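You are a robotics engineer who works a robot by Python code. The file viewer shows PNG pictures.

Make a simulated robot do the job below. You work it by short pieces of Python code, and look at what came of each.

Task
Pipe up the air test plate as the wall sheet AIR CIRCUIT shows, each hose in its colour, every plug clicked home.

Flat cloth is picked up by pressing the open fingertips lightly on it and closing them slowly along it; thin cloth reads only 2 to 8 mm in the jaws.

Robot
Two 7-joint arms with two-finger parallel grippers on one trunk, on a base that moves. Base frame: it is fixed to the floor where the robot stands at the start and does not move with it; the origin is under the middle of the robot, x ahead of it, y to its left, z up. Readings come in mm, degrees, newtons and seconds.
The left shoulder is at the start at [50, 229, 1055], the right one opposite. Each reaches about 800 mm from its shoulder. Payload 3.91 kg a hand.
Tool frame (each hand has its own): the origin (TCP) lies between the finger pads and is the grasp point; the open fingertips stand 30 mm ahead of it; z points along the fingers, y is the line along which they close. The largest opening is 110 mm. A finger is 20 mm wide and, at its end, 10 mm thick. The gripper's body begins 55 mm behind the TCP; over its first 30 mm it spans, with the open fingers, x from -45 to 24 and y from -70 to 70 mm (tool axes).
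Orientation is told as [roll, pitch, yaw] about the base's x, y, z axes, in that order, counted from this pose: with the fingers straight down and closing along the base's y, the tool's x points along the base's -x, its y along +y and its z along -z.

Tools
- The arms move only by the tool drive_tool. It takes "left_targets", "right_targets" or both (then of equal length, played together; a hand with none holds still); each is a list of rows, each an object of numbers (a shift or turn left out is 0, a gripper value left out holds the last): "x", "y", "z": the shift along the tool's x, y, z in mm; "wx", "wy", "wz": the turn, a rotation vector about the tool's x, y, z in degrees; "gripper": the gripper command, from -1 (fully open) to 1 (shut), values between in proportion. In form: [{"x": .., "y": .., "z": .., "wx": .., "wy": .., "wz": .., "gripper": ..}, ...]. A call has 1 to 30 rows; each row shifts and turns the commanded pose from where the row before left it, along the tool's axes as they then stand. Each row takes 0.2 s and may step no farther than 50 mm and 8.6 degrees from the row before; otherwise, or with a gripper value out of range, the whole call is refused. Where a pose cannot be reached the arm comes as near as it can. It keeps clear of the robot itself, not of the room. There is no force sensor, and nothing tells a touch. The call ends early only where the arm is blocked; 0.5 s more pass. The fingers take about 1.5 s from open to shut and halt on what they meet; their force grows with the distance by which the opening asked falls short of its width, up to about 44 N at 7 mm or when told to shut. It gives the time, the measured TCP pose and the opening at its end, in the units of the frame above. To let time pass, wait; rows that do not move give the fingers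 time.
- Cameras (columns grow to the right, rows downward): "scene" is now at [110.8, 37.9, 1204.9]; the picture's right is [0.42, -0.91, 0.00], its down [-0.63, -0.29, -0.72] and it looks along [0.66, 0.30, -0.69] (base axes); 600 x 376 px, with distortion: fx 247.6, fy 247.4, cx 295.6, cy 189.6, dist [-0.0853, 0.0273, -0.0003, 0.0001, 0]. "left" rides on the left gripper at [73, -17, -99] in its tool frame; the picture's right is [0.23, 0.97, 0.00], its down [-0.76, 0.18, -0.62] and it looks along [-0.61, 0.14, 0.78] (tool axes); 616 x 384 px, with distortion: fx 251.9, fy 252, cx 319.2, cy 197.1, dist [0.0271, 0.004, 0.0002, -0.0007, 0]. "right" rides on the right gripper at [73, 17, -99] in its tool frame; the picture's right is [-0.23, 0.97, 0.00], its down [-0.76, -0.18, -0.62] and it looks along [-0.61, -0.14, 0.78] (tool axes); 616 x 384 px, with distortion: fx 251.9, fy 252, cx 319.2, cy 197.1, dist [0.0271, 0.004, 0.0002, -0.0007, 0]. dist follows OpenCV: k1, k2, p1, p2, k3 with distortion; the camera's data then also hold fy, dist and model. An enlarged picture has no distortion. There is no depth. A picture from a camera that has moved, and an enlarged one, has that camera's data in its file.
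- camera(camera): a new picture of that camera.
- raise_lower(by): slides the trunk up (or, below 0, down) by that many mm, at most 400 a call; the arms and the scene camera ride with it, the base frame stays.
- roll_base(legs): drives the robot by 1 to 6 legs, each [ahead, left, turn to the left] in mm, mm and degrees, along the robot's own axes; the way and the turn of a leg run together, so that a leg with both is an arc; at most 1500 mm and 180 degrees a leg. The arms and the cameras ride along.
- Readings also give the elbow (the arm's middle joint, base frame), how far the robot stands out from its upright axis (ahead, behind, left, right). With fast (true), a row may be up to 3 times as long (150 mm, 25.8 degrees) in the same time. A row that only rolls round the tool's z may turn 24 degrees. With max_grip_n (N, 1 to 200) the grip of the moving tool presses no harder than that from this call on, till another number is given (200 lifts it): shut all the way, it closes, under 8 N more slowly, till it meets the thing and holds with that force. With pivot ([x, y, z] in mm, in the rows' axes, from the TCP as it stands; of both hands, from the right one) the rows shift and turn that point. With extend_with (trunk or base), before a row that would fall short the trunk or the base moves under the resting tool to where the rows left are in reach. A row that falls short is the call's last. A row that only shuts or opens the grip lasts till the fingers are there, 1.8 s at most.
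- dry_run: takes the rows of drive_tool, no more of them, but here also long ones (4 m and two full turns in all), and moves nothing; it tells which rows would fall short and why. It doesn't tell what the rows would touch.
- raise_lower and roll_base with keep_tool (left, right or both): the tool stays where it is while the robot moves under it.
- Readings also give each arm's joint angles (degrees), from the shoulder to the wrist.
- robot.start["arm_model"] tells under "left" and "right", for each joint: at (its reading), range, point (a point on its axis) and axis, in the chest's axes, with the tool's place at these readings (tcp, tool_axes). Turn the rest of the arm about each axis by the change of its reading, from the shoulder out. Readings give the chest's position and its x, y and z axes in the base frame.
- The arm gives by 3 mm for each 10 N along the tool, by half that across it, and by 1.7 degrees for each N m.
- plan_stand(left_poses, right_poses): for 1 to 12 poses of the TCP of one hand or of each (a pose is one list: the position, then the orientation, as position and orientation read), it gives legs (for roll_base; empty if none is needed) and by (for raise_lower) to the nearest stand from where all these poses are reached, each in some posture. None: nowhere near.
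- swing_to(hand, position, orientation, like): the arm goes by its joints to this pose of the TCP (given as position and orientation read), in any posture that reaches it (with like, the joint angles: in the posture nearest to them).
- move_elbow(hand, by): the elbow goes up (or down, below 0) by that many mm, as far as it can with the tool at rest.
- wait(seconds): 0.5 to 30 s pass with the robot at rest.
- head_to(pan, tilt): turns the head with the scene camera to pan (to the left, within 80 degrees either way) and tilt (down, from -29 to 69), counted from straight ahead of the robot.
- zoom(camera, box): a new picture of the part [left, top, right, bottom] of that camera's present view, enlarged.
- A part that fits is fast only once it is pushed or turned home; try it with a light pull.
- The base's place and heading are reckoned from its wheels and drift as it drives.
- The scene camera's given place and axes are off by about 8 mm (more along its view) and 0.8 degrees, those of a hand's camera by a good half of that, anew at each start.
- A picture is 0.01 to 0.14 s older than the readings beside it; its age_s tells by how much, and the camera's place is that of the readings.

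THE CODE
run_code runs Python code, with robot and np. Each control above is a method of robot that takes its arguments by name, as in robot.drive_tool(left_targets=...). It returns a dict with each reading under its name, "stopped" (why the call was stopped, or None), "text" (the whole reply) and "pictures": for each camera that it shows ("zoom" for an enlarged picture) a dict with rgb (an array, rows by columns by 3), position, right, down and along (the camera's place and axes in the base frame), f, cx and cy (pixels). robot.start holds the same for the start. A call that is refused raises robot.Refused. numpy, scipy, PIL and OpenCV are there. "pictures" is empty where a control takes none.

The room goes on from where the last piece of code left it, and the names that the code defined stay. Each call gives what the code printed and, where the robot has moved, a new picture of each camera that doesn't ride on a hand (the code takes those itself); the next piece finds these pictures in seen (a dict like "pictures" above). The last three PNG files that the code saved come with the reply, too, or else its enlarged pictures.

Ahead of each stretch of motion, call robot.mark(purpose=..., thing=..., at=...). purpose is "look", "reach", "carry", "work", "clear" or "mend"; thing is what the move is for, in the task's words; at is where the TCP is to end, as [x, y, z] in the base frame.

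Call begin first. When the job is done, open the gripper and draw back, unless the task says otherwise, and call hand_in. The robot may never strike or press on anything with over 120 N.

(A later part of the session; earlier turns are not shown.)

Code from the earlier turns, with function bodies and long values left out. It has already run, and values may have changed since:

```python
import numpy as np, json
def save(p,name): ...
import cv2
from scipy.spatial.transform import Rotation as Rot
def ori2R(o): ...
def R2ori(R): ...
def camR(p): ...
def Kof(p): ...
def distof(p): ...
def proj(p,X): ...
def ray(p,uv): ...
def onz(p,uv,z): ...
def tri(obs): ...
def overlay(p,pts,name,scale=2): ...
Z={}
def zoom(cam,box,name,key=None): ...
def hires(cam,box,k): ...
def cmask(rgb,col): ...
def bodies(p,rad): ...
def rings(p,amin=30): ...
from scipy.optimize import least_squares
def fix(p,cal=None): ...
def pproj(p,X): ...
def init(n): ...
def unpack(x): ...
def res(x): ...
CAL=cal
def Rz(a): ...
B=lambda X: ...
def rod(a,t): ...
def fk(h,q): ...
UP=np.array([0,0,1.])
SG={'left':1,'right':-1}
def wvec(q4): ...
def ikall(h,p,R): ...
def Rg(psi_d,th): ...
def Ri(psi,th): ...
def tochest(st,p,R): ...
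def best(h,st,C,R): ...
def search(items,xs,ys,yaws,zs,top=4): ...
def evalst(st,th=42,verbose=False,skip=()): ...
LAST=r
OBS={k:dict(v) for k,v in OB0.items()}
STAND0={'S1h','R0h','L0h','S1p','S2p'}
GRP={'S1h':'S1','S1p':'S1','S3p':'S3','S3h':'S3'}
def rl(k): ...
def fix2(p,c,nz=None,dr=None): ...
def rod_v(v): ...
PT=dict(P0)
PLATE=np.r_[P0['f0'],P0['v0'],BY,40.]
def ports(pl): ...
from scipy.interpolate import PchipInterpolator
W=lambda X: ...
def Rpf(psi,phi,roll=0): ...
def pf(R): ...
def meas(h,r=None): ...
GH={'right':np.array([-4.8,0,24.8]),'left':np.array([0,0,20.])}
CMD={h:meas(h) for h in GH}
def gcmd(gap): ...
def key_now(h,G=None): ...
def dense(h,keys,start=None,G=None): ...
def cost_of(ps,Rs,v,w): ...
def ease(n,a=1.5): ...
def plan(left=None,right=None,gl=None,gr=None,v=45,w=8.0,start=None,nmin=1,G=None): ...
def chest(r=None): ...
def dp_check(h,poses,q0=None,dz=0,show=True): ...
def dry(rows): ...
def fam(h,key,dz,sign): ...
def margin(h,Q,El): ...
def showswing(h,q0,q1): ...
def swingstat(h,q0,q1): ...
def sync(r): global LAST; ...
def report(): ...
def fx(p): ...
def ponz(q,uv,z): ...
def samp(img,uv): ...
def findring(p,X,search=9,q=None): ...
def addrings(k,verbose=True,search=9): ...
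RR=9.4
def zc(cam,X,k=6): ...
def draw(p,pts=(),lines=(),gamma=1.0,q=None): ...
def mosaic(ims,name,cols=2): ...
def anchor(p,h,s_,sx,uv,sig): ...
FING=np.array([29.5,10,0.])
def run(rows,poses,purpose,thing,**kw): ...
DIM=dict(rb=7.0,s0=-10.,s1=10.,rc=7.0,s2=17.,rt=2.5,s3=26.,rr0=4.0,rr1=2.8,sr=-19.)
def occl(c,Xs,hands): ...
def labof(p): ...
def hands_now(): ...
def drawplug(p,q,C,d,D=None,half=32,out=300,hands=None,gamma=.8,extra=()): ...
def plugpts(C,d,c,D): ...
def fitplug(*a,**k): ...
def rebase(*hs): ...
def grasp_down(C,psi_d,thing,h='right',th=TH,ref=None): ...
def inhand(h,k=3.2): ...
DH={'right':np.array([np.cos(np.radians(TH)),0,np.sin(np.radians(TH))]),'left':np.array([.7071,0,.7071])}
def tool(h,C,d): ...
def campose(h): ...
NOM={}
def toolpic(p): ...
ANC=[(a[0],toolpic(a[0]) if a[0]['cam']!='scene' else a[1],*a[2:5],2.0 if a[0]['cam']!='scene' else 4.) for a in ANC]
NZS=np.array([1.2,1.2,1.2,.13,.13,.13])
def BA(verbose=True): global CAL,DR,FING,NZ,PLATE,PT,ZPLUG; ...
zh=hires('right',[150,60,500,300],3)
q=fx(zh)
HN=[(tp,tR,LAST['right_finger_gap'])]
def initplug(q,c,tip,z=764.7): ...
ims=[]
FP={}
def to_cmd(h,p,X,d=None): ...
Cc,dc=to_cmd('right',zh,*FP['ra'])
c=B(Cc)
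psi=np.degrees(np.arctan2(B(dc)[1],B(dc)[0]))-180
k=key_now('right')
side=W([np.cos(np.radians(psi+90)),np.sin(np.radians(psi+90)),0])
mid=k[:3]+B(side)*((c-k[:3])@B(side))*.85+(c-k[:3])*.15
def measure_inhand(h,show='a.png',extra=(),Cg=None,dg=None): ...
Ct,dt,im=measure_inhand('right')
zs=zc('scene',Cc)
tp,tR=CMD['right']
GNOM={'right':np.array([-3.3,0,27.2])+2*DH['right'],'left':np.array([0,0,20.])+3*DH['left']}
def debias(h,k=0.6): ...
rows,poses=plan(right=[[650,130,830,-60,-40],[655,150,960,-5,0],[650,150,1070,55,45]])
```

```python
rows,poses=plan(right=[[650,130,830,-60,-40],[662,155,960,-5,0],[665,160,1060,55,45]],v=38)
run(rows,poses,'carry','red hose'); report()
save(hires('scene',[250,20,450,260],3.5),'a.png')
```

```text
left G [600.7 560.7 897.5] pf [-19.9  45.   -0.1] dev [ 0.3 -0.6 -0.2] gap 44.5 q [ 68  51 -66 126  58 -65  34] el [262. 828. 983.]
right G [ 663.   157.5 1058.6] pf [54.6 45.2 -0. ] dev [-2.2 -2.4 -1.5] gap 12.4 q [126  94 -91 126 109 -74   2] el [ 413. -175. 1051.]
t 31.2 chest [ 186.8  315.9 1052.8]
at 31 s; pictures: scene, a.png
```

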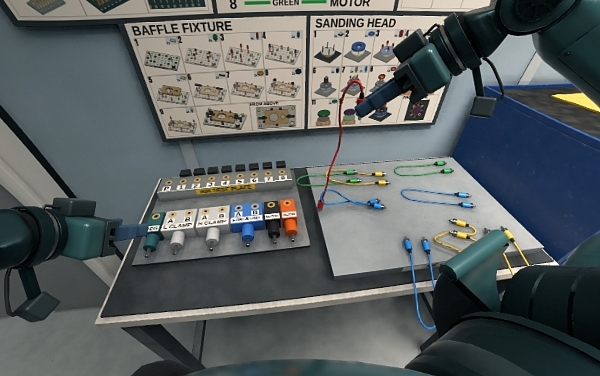

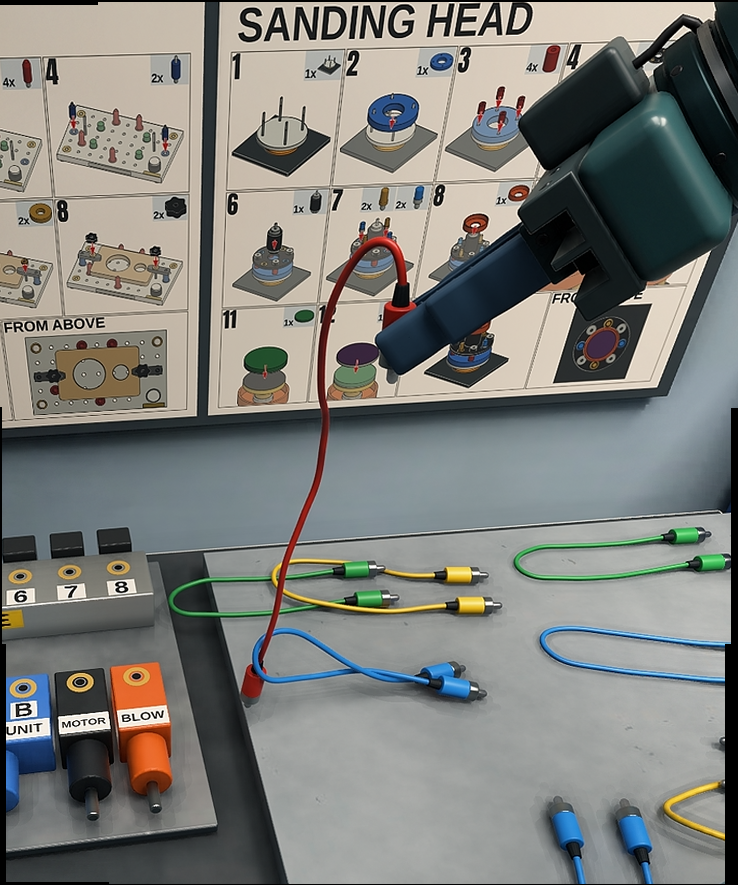

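```python
zs=hires('scene',[295,170,395,230],6); save(zs,'a.png')
Xg=ponz(fx(zs),(140,190),790)[0]; print(B(Xg))
zl=zc('left',Xg,4); save(zl,'b.png')
zr=zc('right',Xg,4); save(zr,'c.png')
```

```text
[725.9 199.9 790. ]
at 31 s; pictures: a.png, b.png, c.png
```

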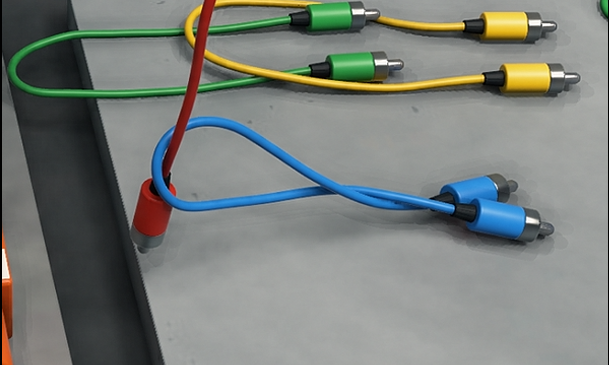

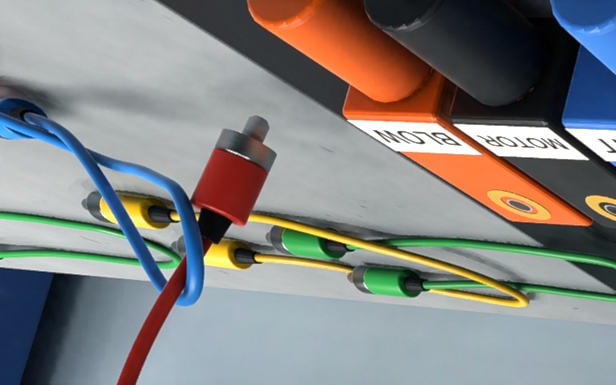

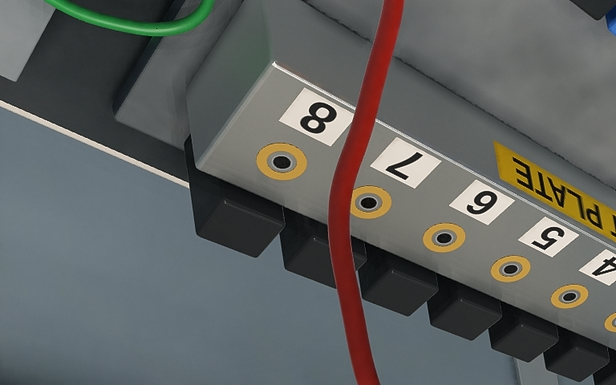

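```python
qs,ql=fx(zs),fx(zl)
def tri2(obs):
    A=np.zeros((3,3));b=np.zeros(3);ds=[]
    for q,uv in obs:
        d=np.r_[(np.array(uv,float)-[q['cx'],q['cy']])/q['f'],1]@np.array([q['right'],q['down'],q['along']]); d/=np.linalg.norm(d); ds.append(d); M=np.eye(3)-np.outer(d,d); A+=M;b+=M@q['position']
    X=np.linalg.solve(A,b); return X,max(np.linalg.norm(np.cross(X-q['position'],d)) for (q,uv),d in zip(obs,ds))
for n,a_,b_ in(('body',(152,212),(229,189)),('tip',(142,250),(259,120)),('relief',(161,180),(208,240))):
    X,e=tri2([(qs,a_),(ql,b_)]); print(n,B(X),round(e,1))
def curve(pts,n=200):
    pts=np.array(pts,float); t=np.r_[0,np.cumsum(np.linalg.norm(np.diff(pts,axis=0),axis=1))]; return PchipInterpolator(t,pts)(np.linspace(0,t[-1],n))
cl=curve([(30,125),(90,157),(140,175),(180,200),(196,250),(193,295),(175,295),(150,265),(115,205),(80,150),(40,118)],300)
for uv in[(320,192),(260,199),(200,207),(170,200),(157,170),(165,140),(205,121),(250,135),(300,165)]:
    r=[tri2([(qs,uv),(ql,c)]) for c in cl]; e=np.array([a[1] for a in r])
    print(uv,[(i,B(r[i][0]).round(),round(e[i],1)) for i in range(1,299) if e[i]<=e[i-1] and e[i]<e[i+1] and e[i]<2.5])
print(B(ponz(qs,[(495,218),(470,195),(340,190)],764)))
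```

```text
body [704.6 200.6 799.9] 1.0
tip [707.  202.3 774.7] 0.0
relief [704.1 198.4 817.9] 1.4
(320, 192) [(51, array([716., 127., 788.]), np.float64(0.1)), (255, array([711., 129., 793.]), np.float64(0.0))]
(260, 199) [(70, array([708., 155., 796.]), np.float64(0.0)), (244, array([699., 159., 805.]), np.float64(0.0))]
(200, 207) [(84, array([699., 182., 804.]), np.float64(0.1)), (233, array([687., 187., 817.]), np.float64(0.0))]
(170, 200) [(102, array([698., 195., 810.]), np.float64(0.1)), (218, array([684., 199., 825.]), np.float64(0.0))]
(157, 170) [(130, array([702., 200., 824.]), np.float64(0.1)), (189, array([690., 204., 835.]), np.float64(0.0))]
(165, 140) [(148, array([706., 197., 835.]), np.float64(0.0)), (168, array([701., 199., 840.]), np.float64(0.0))]
(205, 121) [(151, array([718., 178., 832.]), np.float64(0.1)), (162, array([715., 179., 834.]), np.float64(0.0))]
(250, 135) [(129, array([729., 155., 811.]), np.float64(0.1)), (190, array([715., 160., 825.]), np.float64(0.0))]
(300, 165) [(90, array([732., 130., 789.]), np.float64(0.1)), (228, array([716., 138., 805.]), np.float64(0.0))]
[[713.4  47.5 764. ]
 [728.3  52.8 764. ]
 [739.5 107.3 764. ]]
at 31 s; pictures: none, as the robot has not moved
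```

```python
debias('right'); k=key_now('right'); print(k)
rows,poses=plan(right=[[k[0]+30,k[1]-40,k[2]-4,55,45]],v=20)
run(rows,poses,'mend','red hose'); report()
zs=hires('scene',[295,170,395,230],6); zl=zc('left',W([712,175,800]),3.5); mosaic([zs['rgb'],zl['rgb']],'a.png')
```

```text
[ 663.8  158.4 1059.    54.9   45.     0. ]
left G [600.8 560.8 897.4] pf [-19.9  45.   -0.1] dev [ 0.5 -0.5 -0.3] gap 44.5 q [ 68  51 -66 126  58 -65  34] el [262. 828. 983.]
right G [ 693.4  119.3 1054.8] pf [54.7 44.6 -0. ] dev [-0.5  1.  -0. ] gap 12.4 q [124  96 -91 118 110 -76  -8] el [ 409. -175. 1047.]
t 32.5 chest [ 186.9  316.  1052.8]
at 33 s; pictures: scene, a.png
```

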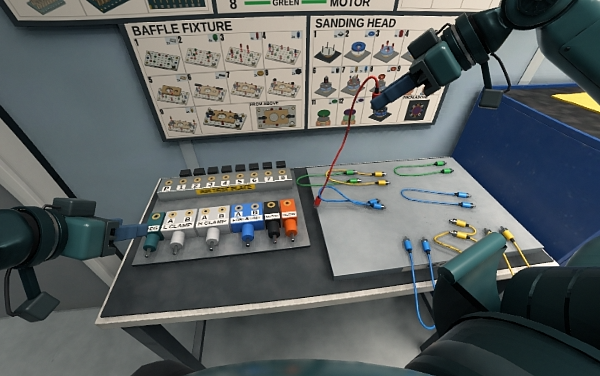

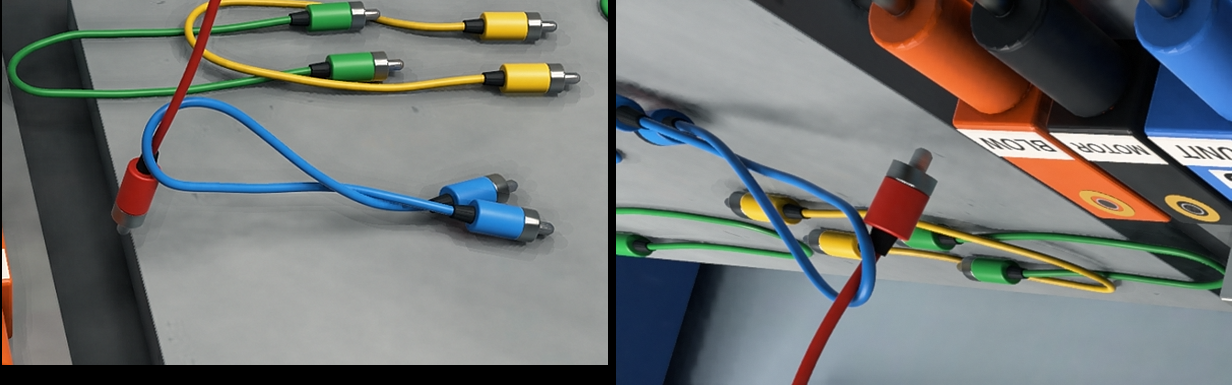

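```python
rows,poses=plan(right=[[660,105,1075,55,45],[640,100,1120,55,45]],v=20)
print(dry(rows))
run(rows,poses,'mend','red hose'); report()
zs=hires('scene',[290,140,420,250],5); zl=zc('left',W([690,150,830]),2.5); mosaic([zs['rgb'],zl['rgb']],'a.png')
```

```text
(7, 'every row is in reach')
left G [600.7 560.7 897.4] pf [-19.9  45.   -0.1] dev [ 0.3 -0.6 -0.3] gap 44.5 q [ 68  51 -66 126  58 -65  34] el [262. 828. 983.]
right G [ 638.    98.6 1119.6] pf [55.3 44.7 -0.2] dev [-1.9 -1.4 -0.3] gap 12.4 q [129  96 -79 117 117 -90  -3] el [ 407. -177. 1050.]
t 34.9 chest [ 186.8  316.  1052.8]
at 36 s; pictures: scene, a.png
```

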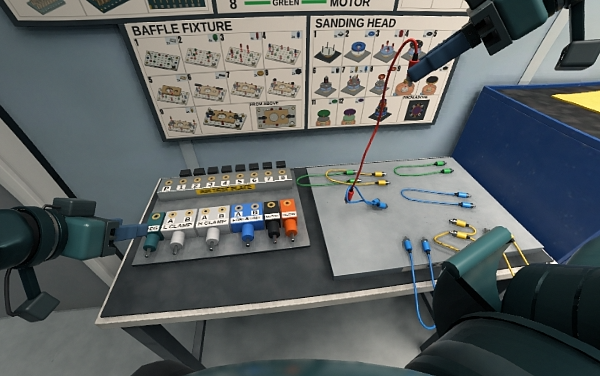

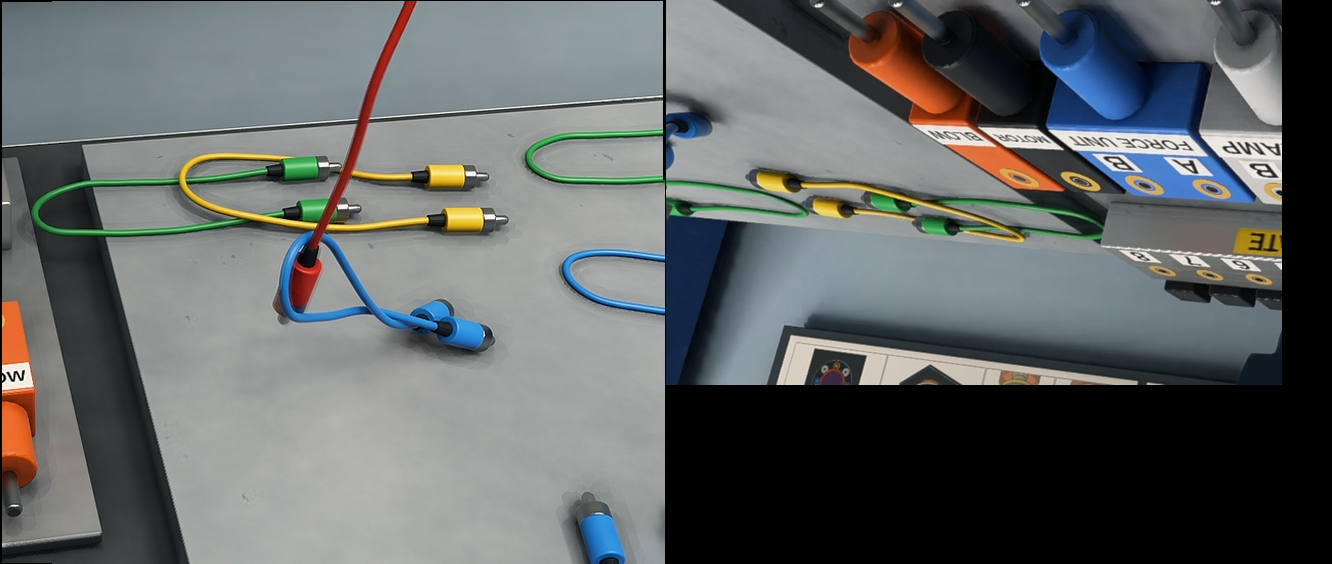

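```python
zs=robot.zoom(camera='scene',box=[325,172,395,216])['pictures']['zoom']; zs['cam']='scene'
zl=hires('left',[0,40,170,190],5); zr=hires('right',[200,0,420,120],3)
mosaic([zs['rgb'],zr['rgb']],'a.png'); save(zl,'b.png')
```

```text
at 36 s; pictures: a.png, b.png
```

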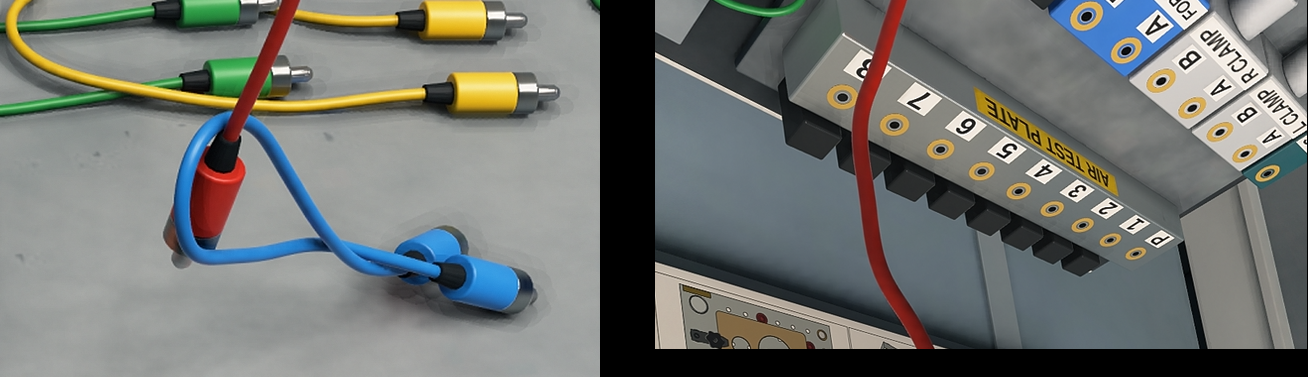

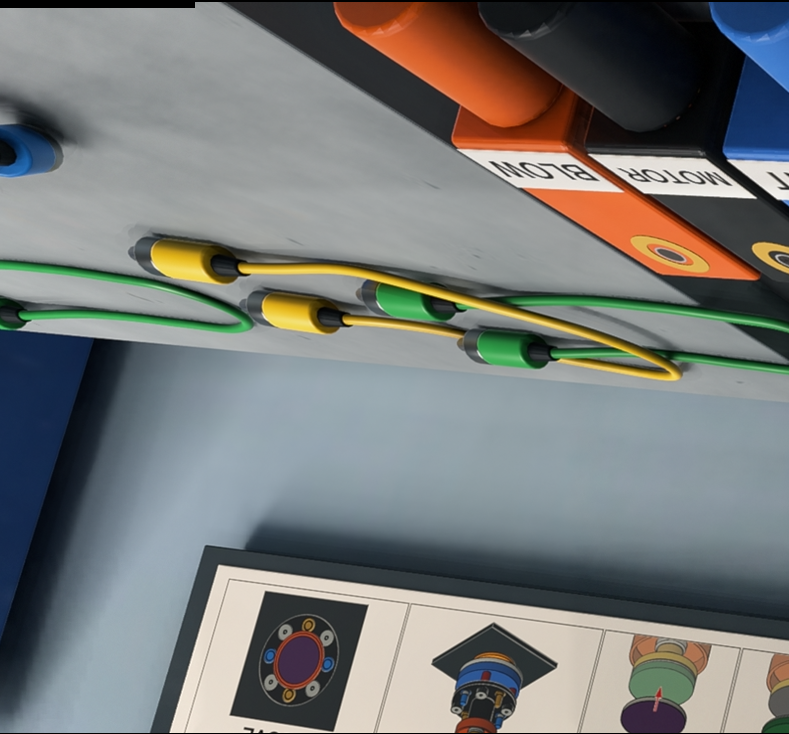

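```python
print(B(ponz(fx(zs),(215,200),860)),B(ponz(fx(zs),[(485,280),(430,250)],766)))
debias('right')
rows,poses=plan(right=[[612,92,1165,55,45]],v=20)
t=dry(rows); print(t)
if 'every row' in t[1]:
    run(rows,poses,'mend','red hose'); report()
    zs=hires('scene',[290,130,420,250],5); save(zs,'a.png')
```

```text
[[663.1 147.9 860. ]] [[713.2  34.  766. ]
 [728.1  45.5 766. ]]
(5, 'every row is in reach')
left G [600.7 560.7 897.5] pf [-19.9  45.   -0.1] dev [ 0.3 -0.6 -0.2] gap 44.5 q [ 68  51 -66 126  58 -65  34] el [262. 828. 983.]
right G [ 611.5   90.7 1165.4] pf [55.  45.2  0.1] dev [-0.5 -1.3  0.3] gap 12.4 q [133  92 -72 114 121 -98   2] el [ 420. -176. 1066.]
t 37.2 chest [ 186.8  315.9 1052.8]
at 40 s; pictures: scene, a.png
```

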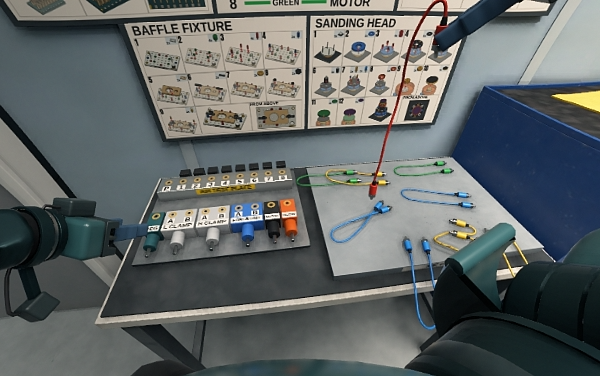

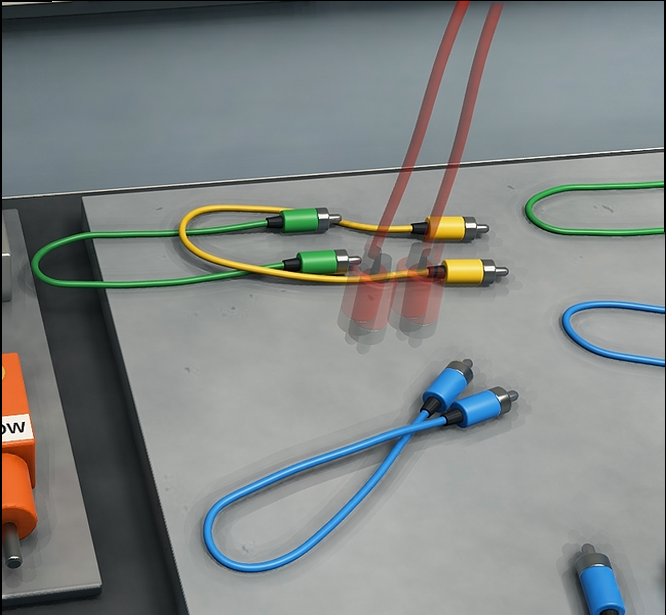

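```python
import re
def blob(p,col,uv,rad,win):
    m=cv2.morphologyEx(cmask(p['rgb'],col),cv2.MORPH_OPEN,cv2.getStructuringElement(cv2.MORPH_ELLIPSE,(2*rad+1,2*rad+1)))
    n,lab,st,c=cv2.connectedComponentsWithStats(m)
    if n<2: return None
    i=1+np.argmin(np.linalg.norm(c[1:]-uv,axis=1)); return c[i] if np.linalg.norm(c[i]-uv)<win else None
tr=[]
robot.mark(purpose='carry',thing='red hose',at=[float(v) for v in CMD['right'][0]])
r=robot.wait(seconds=0.5); sync(r)
for i in range(14):
    r=robot.zoom(camera='scene',box=[320,160,420,222]); p=r['pictures']['zoom']; p['cam']='scene'; uv=blob(p,'red',(300,180),8,300)
    print(r.get('t'),r['text'][:40].replace('\n',' '),p['age_s'],None if uv is None else B(ponz(fx(p),uv,905)[0]))
```

```text
None 5.84 times; it has an f, cx and cy of it 0.034 [632.3 130.6 905. ]
None 5.84 times; it has an f, cx and cy of it 0.035 [630.9 128.  905. ]
None 5.84 times; it has an f, cx and cy of it 0.035 [630.9 128.  905. ]
None 5.84 times; it has an f, cx and cy of it 0.035 [630.9 128.  905. ]
None 5.84 times; it has an f, cx and cy of it 0.035 [630.9 128.  905. ]
None 5.84 times; it has an f, cx and cy of it 0.035 [630.9 128.  905. ]
None 5.84 times; it has an f, cx and cy of it 0.035 [630.9 128.  905. ]
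None 5.84 times; it has an f, cx and cy of it 0.035 [630.9 128.  905. ]
None 5.84 times; it has an f, cx and cy of it 0.035 [630.9 128.  905. ]
None 5.84 times; it has an f, cx and cy of it 0.035 [630.9 128.  905. ]
None 5.84 times; it has an f, cx and cy of it 0.035 [630.9 128.  905. ]
None 5.84 times; it has an f, cx and cy of it 0.035 [630.9 128.  905. ]
None 5.84 times; it has an f, cx and cy of it 0.035 [630.9 128.  905. ]
None 5.84 times; it has an f, cx and cy of it 0.035 [630.9 128.  905. ]
at 42 s; pictures: scene, 244_zoom.png, 245_zoom.png, 246_zoom.png
```

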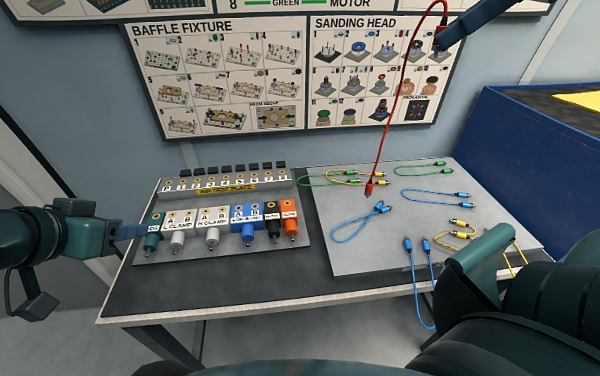

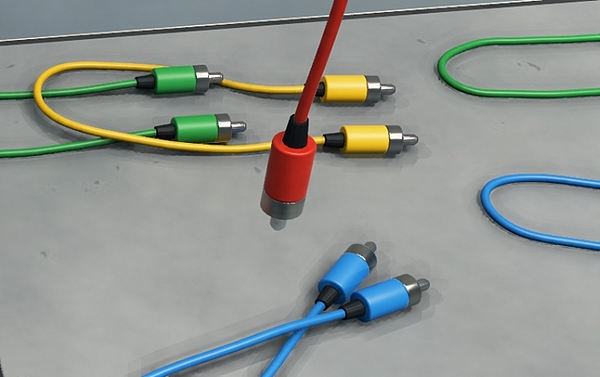

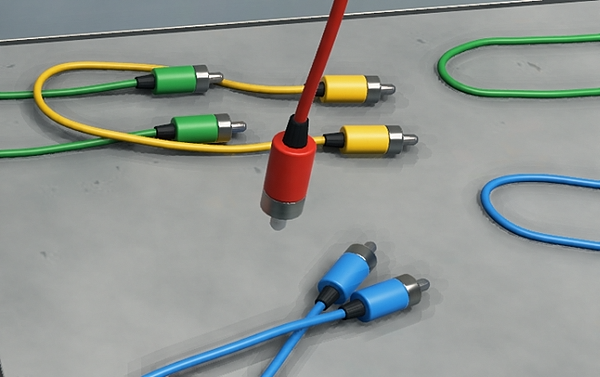

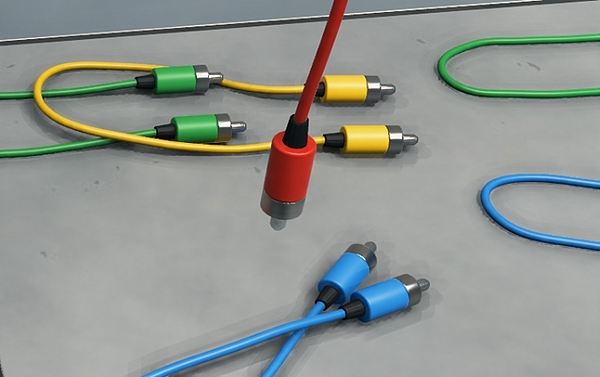

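```python
def rows_from(h,seq,g=None,start=None):
    p,R=start or CMD[h]; rows=[]
    for i,(p2,R2) in enumerate(seq):
        d=R.T@(p2-p); wv=Rot.from_matrix(R.T@R2).as_rotvec(degrees=True); row=dict(zip(('x','y','z','wx','wy','wz'),map(float,np.r_[d,wv])))
        if g is not None:
            gg,at=g if isinstance(g,tuple) else (g,0)
            if (i+1)/len(seq)>=at: row['gripper']=gcmd(gg)
        rows.append(row); p,R=p2,R2
    return rows
def plan2(left=None,right=None,gl=None,gr=None,v=45,w=8.0,box=2,nmin=1,delay=None):
    """constant-speed sampling along each path, then a moving average of `box` rows (5 rows cancel the swing of a hanging plug)"""
    S={};delay=delay or {}
    for h,k in(('left',left),('right',right)):
        if k is not None:
            ps,Rs=dense(h,k); S[h]=(ps,Rs,cost_of(ps,Rs,v,w))
    n=max([nmin]+[int(np.ceil(S[h][2][-1]*1.02))+delay.get(h,0) for h in S]); out={};poses={}
    for h,(ps,Rs,c) in S.items():
        dl=delay.get(h,0); m=n-dl; s_=np.interp(np.r_[np.zeros(box-1+dl),np.arange(1,m+1)/m,np.ones(box-1)]*c[-1],c,np.arange(len(ps)))
        j=np.minimum(s_.astype(int),len(ps)-2); a=(s_-j)[:,None]; Gp=ps+Rs@GH[h]; P_=Gp[j]*(1-a)+Gp[j+1]*a
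        RR_=Rot.from_matrix(Rs[j])*Rot.from_rotvec(a*(Rot.from_matrix(Rs[j]).inv()*Rot.from_matrix(Rs[j+1])).as_rotvec())
        seq=[]
        for i in range(len(s_)-box+1):
            R=RR_[i:i+box].mean().as_matrix(); seq.append((P_[i:i+box].mean(0)-R@GH[h],R))
        poses[h]=seq; out[h+'_targets']=rows_from(h,seq,gl if h=='left' else gr)
    return out,poses
def hv(psi): return np.array([np.cos(np.radians(psi)),np.sin(np.radians(psi)),0])
GH['left']=GNOM['left'].copy(); debias('right')
BC=np.array([668,235,815.])
rows,poses=plan2(right=[[643,195,1075,55,45]],left=[[590,420,870,-30,45],[*(BC-50*hv(-35)+[0,0,5]),-35,45]],box=5,v=40)
print(dry(rows)); o=dp_check('left',poses['left'])
```

```text
(12, 'every row is in reach')
left margin 16.2
   0 [ 48.  40. -43. 127.  52. -80.  24.] [274. 790. 898.]
   5 [ 46.  18. -54. 125.  37. -86.  26.] [338. 698. 851.]
   10 [ 49.  -1. -69. 105.  27. -77.  30.] [387. 605. 853.]
   11 [ 49.  -2. -69. 103.  27. -77.  31.] [389. 600. 854.]
at 42 s; pictures: scene
```

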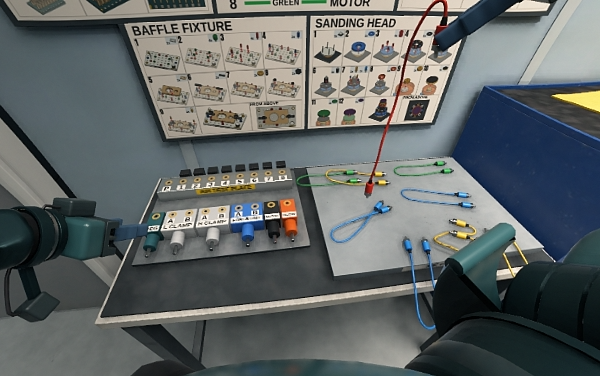

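```python
run(rows,poses,'reach','red hose, second plug'); report()
def find_hanging(col,Xg,k=2.5):
    zl=zc('left',Xg,k); zs=zc('scene',Xg,6); ql,qs=fx(zl),fx(zs)
    sc=ql['f']/((Xg-ql['position'])@ql['along'])
    a=blob(zl,col,pproj(ql,Xg)[0],int(sc*4),300); b=blob(zs,col,pproj(qs,Xg)[0],10,200)
    return zl,zs,a,b
zl,zs,a_,b_=find_hanging('red',W(BC)); print(a_,b_)
zl,zs,a_,b_=find_hanging('red',W(BC)); print(a_,b_)
X,e=tri2([(fx(zl),a_),(fx(zs),b_)]); print(B(X),e)
V=[(zl,fx(zl)),(zs,fx(zs))]
Cb,db,D,info,sd=fitplug(V,X,-UP,sd_=15); print(B(Cb),B(db)*100,info,sd)
mosaic([zl['rgb'],zs['rgb']]+[drawplug(p,q,Cb,db,out=380) for p,q in V],'a.png')
```

```text
left G [627.2 265.  822.5] pf [-35.5  44.9   0.7] dev [0.1 1.1 2.6] gap 44.5 q [ 64   2 -82 103  35 -69  45] el [424. 634. 919.]
right G [ 643.3  194.3 1073.7] pf [54.9 45.1  0. ] dev [ 0.2 -0.7 -1.3] gap 12.4 q [120  88 -82 129 108 -74  11] el [ 440. -168. 1070.]
t 44.8 chest [ 186.7  316.1 1052.6]
[301. 186.] [307.7 198.2]
[295.2 184. ] [307.9 198.2]
[663.4 232.4 813.4] 0.6040409682211633
[666.7 231.2 813.5] [-11.3   2.2 -99.3] ['75/77', '7/10'] [0.5 0.2 0.1 1.4 0.6]
at 46 s; pictures: scene, a.png
```

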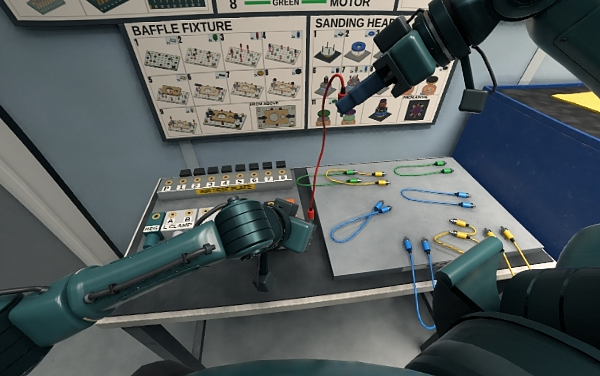

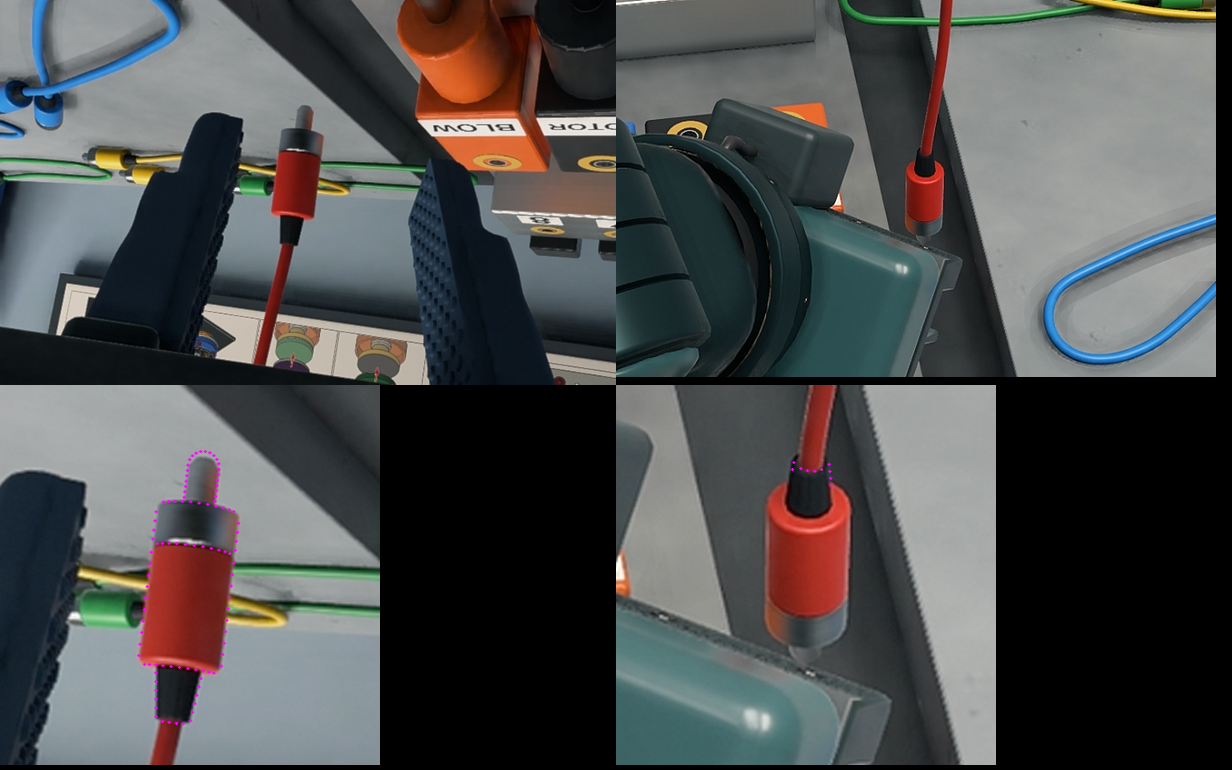

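```python
def occl(c,Xs,hands):
    o=np.zeros(len(Xs),bool)
    for (tp,tR,gap) in hands:
        a=(c-tp)@tR; b=(Xs-tp)@tR; d=b-a; g=gap/2
        for lo,hi in(([-10.7,g+.3,-55],[10.7,g+10.5,30.5]),([-10.7,-g-10.5,-55],[10.7,-g-.3,30.5]),([-11,g+.3,-55],[11,g+17,2]),([-11,-g-17,-55],[11,-g-.3,2]),([-20,-62,-85],[17,62,-55]),([-45,-24,-100],[-20,24,-58]),([-40,-45,-200],[40,45,-100])):
            with np.errstate(divide='ignore',invalid='ignore'):
                t1=(np.array(lo)-a)/d; t2=(np.array(hi)-a)/d
            tn=np.minimum(t1,t2).max(1); tf=np.maximum(t1,t2).min(1); o|=(tn<tf)&(tn<0.995)&(tf>0)
    return o
Cb,db,D,info,sd=fitplug(V,X,-UP,sd_=15); print(B(Cb),B(db)*100,info,sd)
def catch(Cb,db,zl,psi,thing):
    Cc,dc=to_cmd('left',zl,Cb,db); c=B(Cc); dd=B(dc); tilt=np.degrees(np.arctan2(dd@hv(psi),-dd[2])); phi=45+np.clip(tilt,-8,12)
    print('catch at',c,'tilt',round(tilt,1))
    GH['left']=GNOM['left'].copy()
    rows,poses=plan2(left=[[*(c-20*hv(psi)),psi,phi],[*c,psi,phi]],v=22,gl=(30,0.5))
    rows['left_targets'].append({'gripper':1.0}); poses['left'].append(poses['left'][-1])
    run(rows,poses,'reach',thing); report()
debias('left')
catch(Cb,db,zl,-35,'red hose, second plug')
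CtL,dtL,imL=measure_inhand('left'); GH['right']=GNOM['right']; CtR,dtR,imR=measure_inhand('right',Cg=Ct,dg=dt); GH['right']=CtR*[1,0,1]
mosaic([imL,imR],'a.png')
```

```text
[667.  231.1 813.6] [ -9.4   0.6 -99.6] ['73/77', '58/70'] [0.2 0.1 0.1 0.6 0.4]
catch at [666.9 229.7 813. ] tilt -4.5
left G [666.3 228.  814.2] pf [-35.2  40.6   0. ] dev [-0.7 -1.6  1.2] gap 12.5 q [ 66  -8 -81  86  41 -67  39] el [440. 582. 935.]
right G [ 643.3  194.1 1073.9] pf [54.9 45.1  0.1] dev [ 0.3 -0.9 -1.1] gap 12.4 q [120  88 -82 129 108 -74  11] el [ 439. -167. 1068.]
t 48.0 chest [ 186.8  316.  1052.6]
left in hand [ 2.2 -0.  23.4] along 0.9 up -0.9 angle 42.7 side -0.0 ['49/52'] [0.8 0.2 0.4 1.6 0.4]
right in hand [-6.5 -0.1 24.4] along -6.3 up -0.1 angle 38.8 side -0.2 ['30/33'] [0.4 0.6 0.3 0.5 1.7]
at 48 s; pictures: scene, a.png
```

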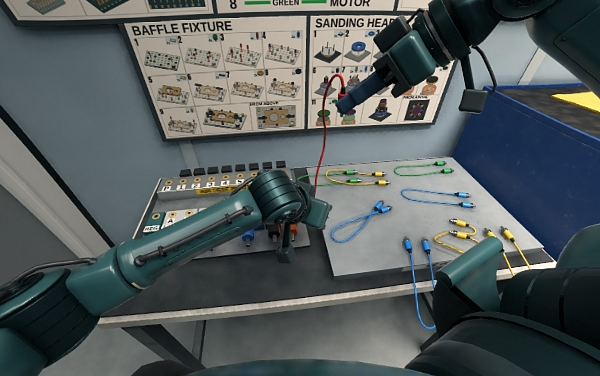

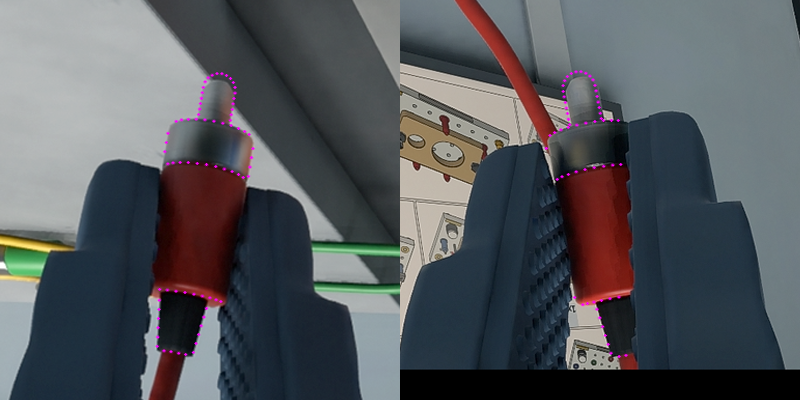

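```python
def spheres(h,p,R):
    s_=SG[h]
    L=[((0,0,15),20),((0,0,-15),26),((0,0,-42),30)]+[((0,y,z),r) for y in(-45,0,45) for z,r in((-70,26),(-100,30))]+[((-32,0,-80),24),((0,0,-135),48),((0,0,-190),52),((82,-19*s_,-110),32)]
    return np.array([p+R@np.array(c,float) for c,r in L]),np.array([r for c,r in L],float)
def clearance(poses):
    n=len(next(iter(poses.values()))); out=[];ds=[]
    for i in range(n):
        P={h:(poses[h][i] if h in poses else CMD[h]) for h in('left','right')}
        a,ra_=spheres('left',*P['left']); b,rb_=spheres('right',*P['right'])
        out.append((np.linalg.norm(a[:,None]-b[None],axis=2)-ra_[:,None]-rb_[None]).min())
        ds.append(np.linalg.norm(P['left'][0]+P['left'][1]@GH['left']-P['right'][0]-P['right'][1]@GH['right']))
    return 'hand clearance %.0f (row %d), plug distance max %.0f'%(min(out),np.argmin(out),max(ds))
ANG={'left':42.7,'right':41.0}; GH['left']=CtL*[1,0,1]
def PB(n): return B(PT[n])
v0,f0=PB('v0'),PB('f0'); pl,pr=90-ANG['left'],90-ANG['right']
debias('left');debias('right')
rows,poses=plan2(left=[[650,320,850,-30,44],[690,530,850,-18,pl],[*(f0+[0,0,39]),-15,pl]],right=[[700,260,1035,57,46],[815,480,910,60,pr],[*(v0+[0,0,39]),60,pr]],v=42,box=3)
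print(dry(rows),clearance(poses)); o=dp_check('right',poses['right']); o=dp_check('left',poses['left'])
```

```text
(15, 'every row is in reach') hand clearance 41 (row 14), plug distance max 254
right margin -999.0
   0 [ 180.  -10.  145.  128. -116.  -58. -106.] [ 315.  164. 1360.]
   5 [ 157.    2.  174.  113. -100.  -32. -111.] [ 448.  152. 1330.]
   10 [ 126.   -8. -174.   79.  -95.  -23. -106.] [ 541.  247. 1218.]
   14 [ 101.  -15. -177.   40. -126.  -23.  -69.] [ 564.  296. 1088.]
left margin 28.2
   0 [ 73.  -6. -87.  89.  45. -63.  45.] [449. 598. 965.]
   5 [ 64.  15. -74. 110.  40. -71.  42.] [394. 703. 927.]
   10 [ 60.  33. -64. 108.  45. -63.  31.] [328. 772. 925.]
   14 [ 59.  33. -62.  93.  50. -55.  20.] [326. 774. 923.]
at 48 s; pictures: scene
```

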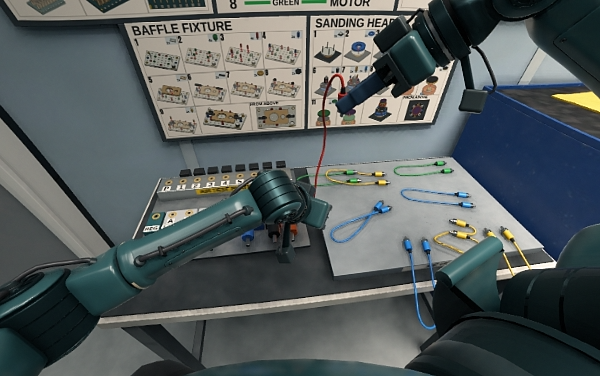

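```python
run(rows,poses,'carry','red hose to P and REG'); report()
def Cw(h): p,R=CMD[h]; return p+R@GH[h]
VW={}
def takeviews(targets):
    VW.clear()
    for h,n in targets.items():
        X=(Cw(h)+PT[n])/2
        VW[h,h]=zc(h,X,2.5); VW[h,'scene']=zc('scene',X,6)
        o='left' if h=='right' else 'right'; VW[h,o]=zc(o,X,3.5)
takeviews({'right':'v0','left':'f0'})
mosaic([draw(VW[h,c],pts=[PT[n],Cw(h)-27*UP],gamma=.75) for c in('right','left','scene') for h,n in(('right','v0'),('left','f0'))],'a.png')
```

```text
left G [739.  596.1 819.7] pf [-14.9  47.2  -0. ] dev [ 0.   0.8 -1. ] gap 12.5 q [ 64  35 -70  92  52 -51  24] el [327. 781. 946.]
right G [870.  593.9 821.5] pf [60.2 48.9 -0.7] dev [ 1.9 -1.3  0.8] gap 12.4 q [ 81   4 -92  39  92 -33  -8] el [ 602.  218. 1003.]
t 51.6 chest [ 186.1  314.7 1053.8]
at 52 s; pictures: scene, a.png
```

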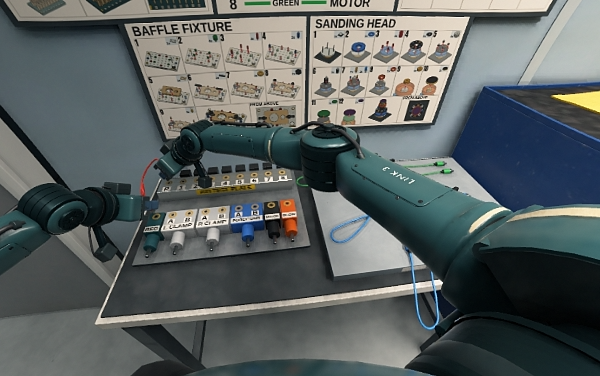

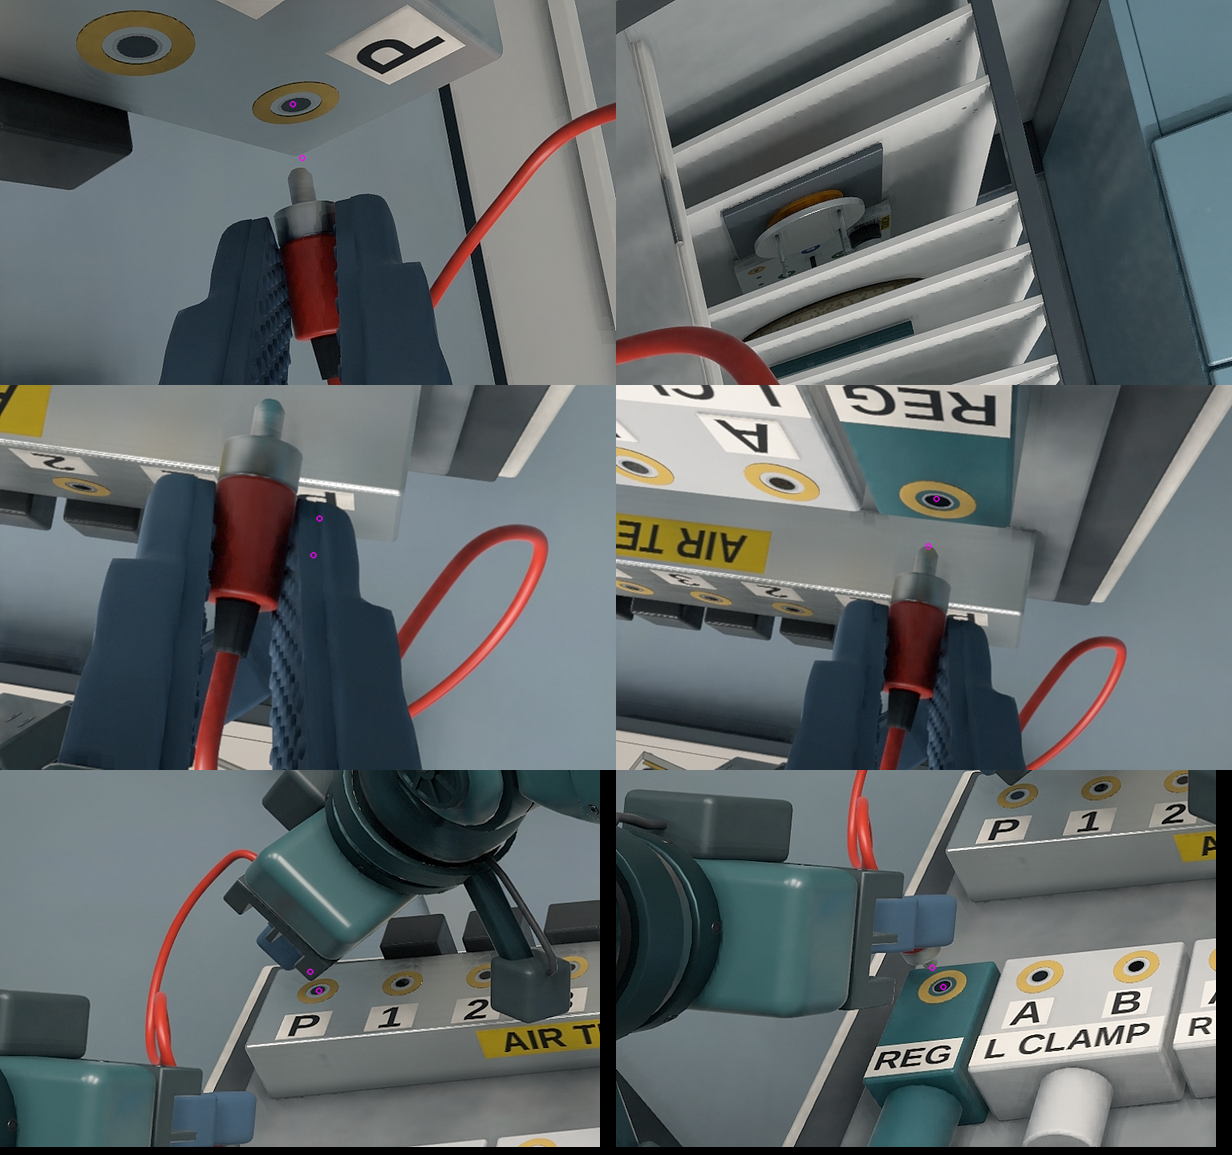

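```python
def locate(p,names=None,verbose=False,prior=1.0):
    q0=fx(p); q=q0; nz=np.zeros(6)
    for it in range(2):
        obs={}
        for n,X in ports(PLATE).items():
            if names and n not in names: continue
            uv=pproj(q,X)[0]; h_,w_=p['rgb'].shape[:2]
            if not(0<uv[0]<w_ and 0<uv[1]<h_): continue
            r=findring(p,X,8 if it==0 else 3,q)
            if r is not None: obs[n]=r
        if not obs: return q0,{},nz
        def res(x):
            qq=fix2(p,CAL[p['cam']],x); r=[x/NZS/prior]
            for n,(uv,c,rad,cnt) in obs.items():
                r.append((pproj(qq,PT[n])[0]-uv)/p['f']*1000/(0.5 if cnt>60 else 1.2))
            return np.concatenate(r)
        s=least_squares(res,nz,loss='soft_l1'); nz=s.x; q=fix2(p,CAL[p['cam']],nz)
    if verbose: print(p['cam'],{n:(round(float(o[2]),2),int(o[3])) for n,o in obs.items()},'nz',B(nz[:3]),nz[3:]*10,'cost %.1f'%s.cost)
    return q,{n:o[0] for n,o in obs.items()},nz
Z['R5']=hires('right',[120,0,500,280],3.2); Z['L5']=hires('left',[60,60,460,300],3.2)
for k in('R5','L5'):
    q,o,nz=locate(Z[k],verbose=True); OBS[k]=o
BA(False)
def measure_tip(h,p,n,Cg,ang,verbose=True):
    q,o,nz=locate(p,verbose=verbose)
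    t,Rn=NOM[h]; tp0,tR0=toolpic(p); q0=fx(p)
    dg=np.array([np.cos(np.radians(ang)),0,np.sin(np.radians(ang))]); HN=[(tp0,tR0,LAST[h+'_finger_gap'])]
    C,d,D,info,sd=fitplug([(p,q0)],tp0+tR0@Cg,tR0@dg,prior=lambda C,d:[((C-tp0)@tR0)[1]/.4,(d@tR0)[1]/.007],hands=HN,sC=1.5,sd_=2,wins=(2,1.2,.7,.5))
    Ct,dt=(C-tp0)@tR0,d@tR0
    Rd=rod_v(nz[3:]); tp=q['position']+Rd@(tp0-q0['position']); tR=Rd@tR0   # tool pose corrected by the rings
    Cw_,dw=tp+tR@Ct,tR@dt; tip=Cw_+dw*27
    print(h,'in hand',Ct,'angle %.1f'%np.degrees(np.arctan2(dt[2],dt[0])),info,'| tip-port',B(tip-PT[n]),'tilt',np.degrees(B(dw)[:2]),'| tool-cmd',B(tp-CMD[h][0]))
    im=drawplug(p,q,Cw_,dw,hands=[(tp,tR,LAST[h+'_finger_gap'])],half=42,out=450,extra=[PT[n]+[RR*np.cos(a),RR*np.sin(a),0] for a in np.arange(0,6.28,.3)]+[PT[n]])
    return dict(tp=tp,tR=tR,Ct=Ct,dt=dt,tip=tip,d=dw,im=im)
MR=measure_tip('right',Z['R5'],'v0',GH['right'],41); ML=measure_tip('left',Z['L5'],'f0',GH['left'],42.7)
mosaic([MR['im'],ML['im']],'a.png')
```

```text
right {'v0': (9.45, 50), 'v1': (9.52, 41), 'v2': (9.53, 37)} nz [ 0.9  0.  -0.5] [-0.1 -0.1 -0. ] cost 0.4
left {'f0': (9.57, 73), 'f1': (9.44, 73), 'f2': (9.44, 73), 'v2': (9.45, 73), 'f3': (9.42, 73), 'v3': (9.44, 73), 'f4': (9.41, 73), 'v4': (9.45, 66), 'v5': (9.45, 61), 'v6': (9.44, 56), 'v7': (9.43, 54), 'v8': (9.39, 47)} nz [-1.4 -0.   0.2] [-0.2  0.2 -0.3] cost 0.8
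{'scene': array([-0.16, -2.73, -7.77,  0.69, -0.2 ,  0.31]), 'left': array([  4.53,  -1.47, -10.05,  -0.31,   0.13,   0.28]), 'right': array([ 2.78, -0.69, 13.08,  0.46,  0.42,  0.37])} 
sd [1.05 1.06 1.3  0.09 0.1  0.1  0.35 0.48 0.83 0.09 0.1  0.07 0.29 0.46 0.73 0.1  0.1  0.09 0.73 0.63 0.77 0.82 0.7  0.77 0.09 0.07 1.45 1.38 0.11 1.56]
plate [18.1  39.97] v0 [867.8 595.3 782. ] f0 [738.93 595.14 782.  ] zplug 765.76 mat 756.26 fing [29.53  9.61  0.44] cost 19.9
right {'v0': (9.42, 50), 'v1': (9.49, 41), 'v2': (9.49, 37)} nz [ 0.9  0.1 -0.3] [-0.1 -0.1 -0.1] cost 0.3
right in hand [-6.4  0.1 24. ] angle 40.2 ['30/33'] | tip-port [ 1.3 -1.6 13.3] tilt [-0.3 -1. ] | tool-cmd [ 1.5 -0.8  1.4]
left {'f0': (9.57, 73), 'f1': (9.43, 73), 'f2': (9.43, 73), 'v2': (9.45, 73), 'f3': (9.42, 73), 'v3': (9.44, 73), 'f4': (9.41, 73), 'v4': (9.44, 66), 'v5': (9.45, 61), 'v6': (9.44, 57), 'v7': (9.43, 54), 'v8': (9.41, 46)} nz [-1.1 -0.1  0.3] [-0.1  0.1 -0.3] cost 0.6
left in hand [ 2.2  0.  23.4] angle 42.4 ['45/49'] | tip-port [-1.1  0.  11.1] tilt [-0.5 -0. ] | tool-cmd [-1.  -0.  -0.6]
at 52 s; pictures: a.png
```

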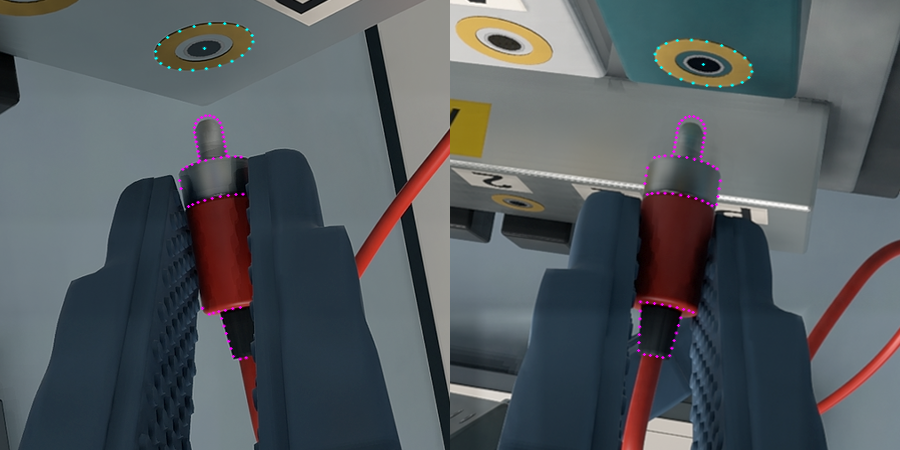

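```python
DIM['s3']=26.6
def adopt(h,M):
    CMD[h]=(M['tp'],M['tR']); GH[h]=M['Ct'].copy(); DT[h]=M['dt'].copy()
DT={}
def at_port(h,n,height,upright=True,dxy=(0,0)):
    """tool pose with the plug upright, its collar `height` above the port face"""
    p,R=CMD[h]; d=R@DT[h]; ax=np.cross(d,-UP); R2=Rot.from_rotvec(ax).as_matrix()@R if upright else R
    return PT[n]+W([dxy[0],dxy[1],17+height])-R2@GH[h],R2
def go(h,seq,purpose,thing,g=None,**kw):
    return run({h+'_targets':rows_from(h,seq,g)},{h:seq},purpose,thing,**kw)
def lookport(h,n,k=3.0,name=None):
    p=zc(h,PT[n]+UP*14,k); q,o,nz=locate(p,verbose=False); tp0,tR0=toolpic(p); q0=fx(p); HN=[(tp0,tR0,LAST[h+'_finger_gap'])]
    C,d,D,info,sd=fitplug([(p,q0)],tp0+tR0@GH[h],tR0@DT[h],prior=lambda C,d:[((C-tp0)@tR0)[1]/.4,(d@tR0)[1]/.007],hands=HN,sC=1.5,sd_=2,wins=(2,1.2,.7,.5))
    Ct,dt=(C-tp0)@tR0,d@tR0; Rd=rod_v(nz[3:]); tp=q['position']+Rd@(tp0-q0['position']); tR=Rd@tR0; Cw_,dw=tp+tR@Ct,tR@dt
    print(h,list(o),'slip',Ct-GH[h],'ang %.1f'%np.degrees(np.arctan2(dt[2],dt[0])),info,'| collar-port',B(Cw_+17*dw-PT[n]),'| tool-cmd',B(tp-CMD[h][0]),'read-cmd',B(meas(h)[0]-CMD[h][0]),'gap',LAST[h+'_finger_gap'])
    im=drawplug(p,q,Cw_,dw,hands=[(tp,tR,LAST[h+'_finger_gap'])],half=30,out=420,extra=[PT[n]+[RR*np.cos(a),RR*np.sin(a),0] for a in np.arange(0,6.28,.5)])
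    return dict(tp=tp,tR=tR,Ct=Ct,dt=dt,im=im,collar=Cw_+17*dw-PT[n])
adopt('right',MR); adopt('left',ML)
go('right',[at_port('right','v0',z) for z in(19,14,10,7,5)],'work','red plug into P')
M=lookport('right','v0'); mosaic([M['im']],'a.png',1)
```

```text
right [] slip [ 0.   0.  -0.1] ang 40.1 ['33/34'] | collar-port [ 0.1 -0.5  7. ] | tool-cmd [ 0.1 -0.6  1.9] read-cmd [-0.3  1.1  2.8] gap 12.4
at 53 s; pictures: scene, a.png
```

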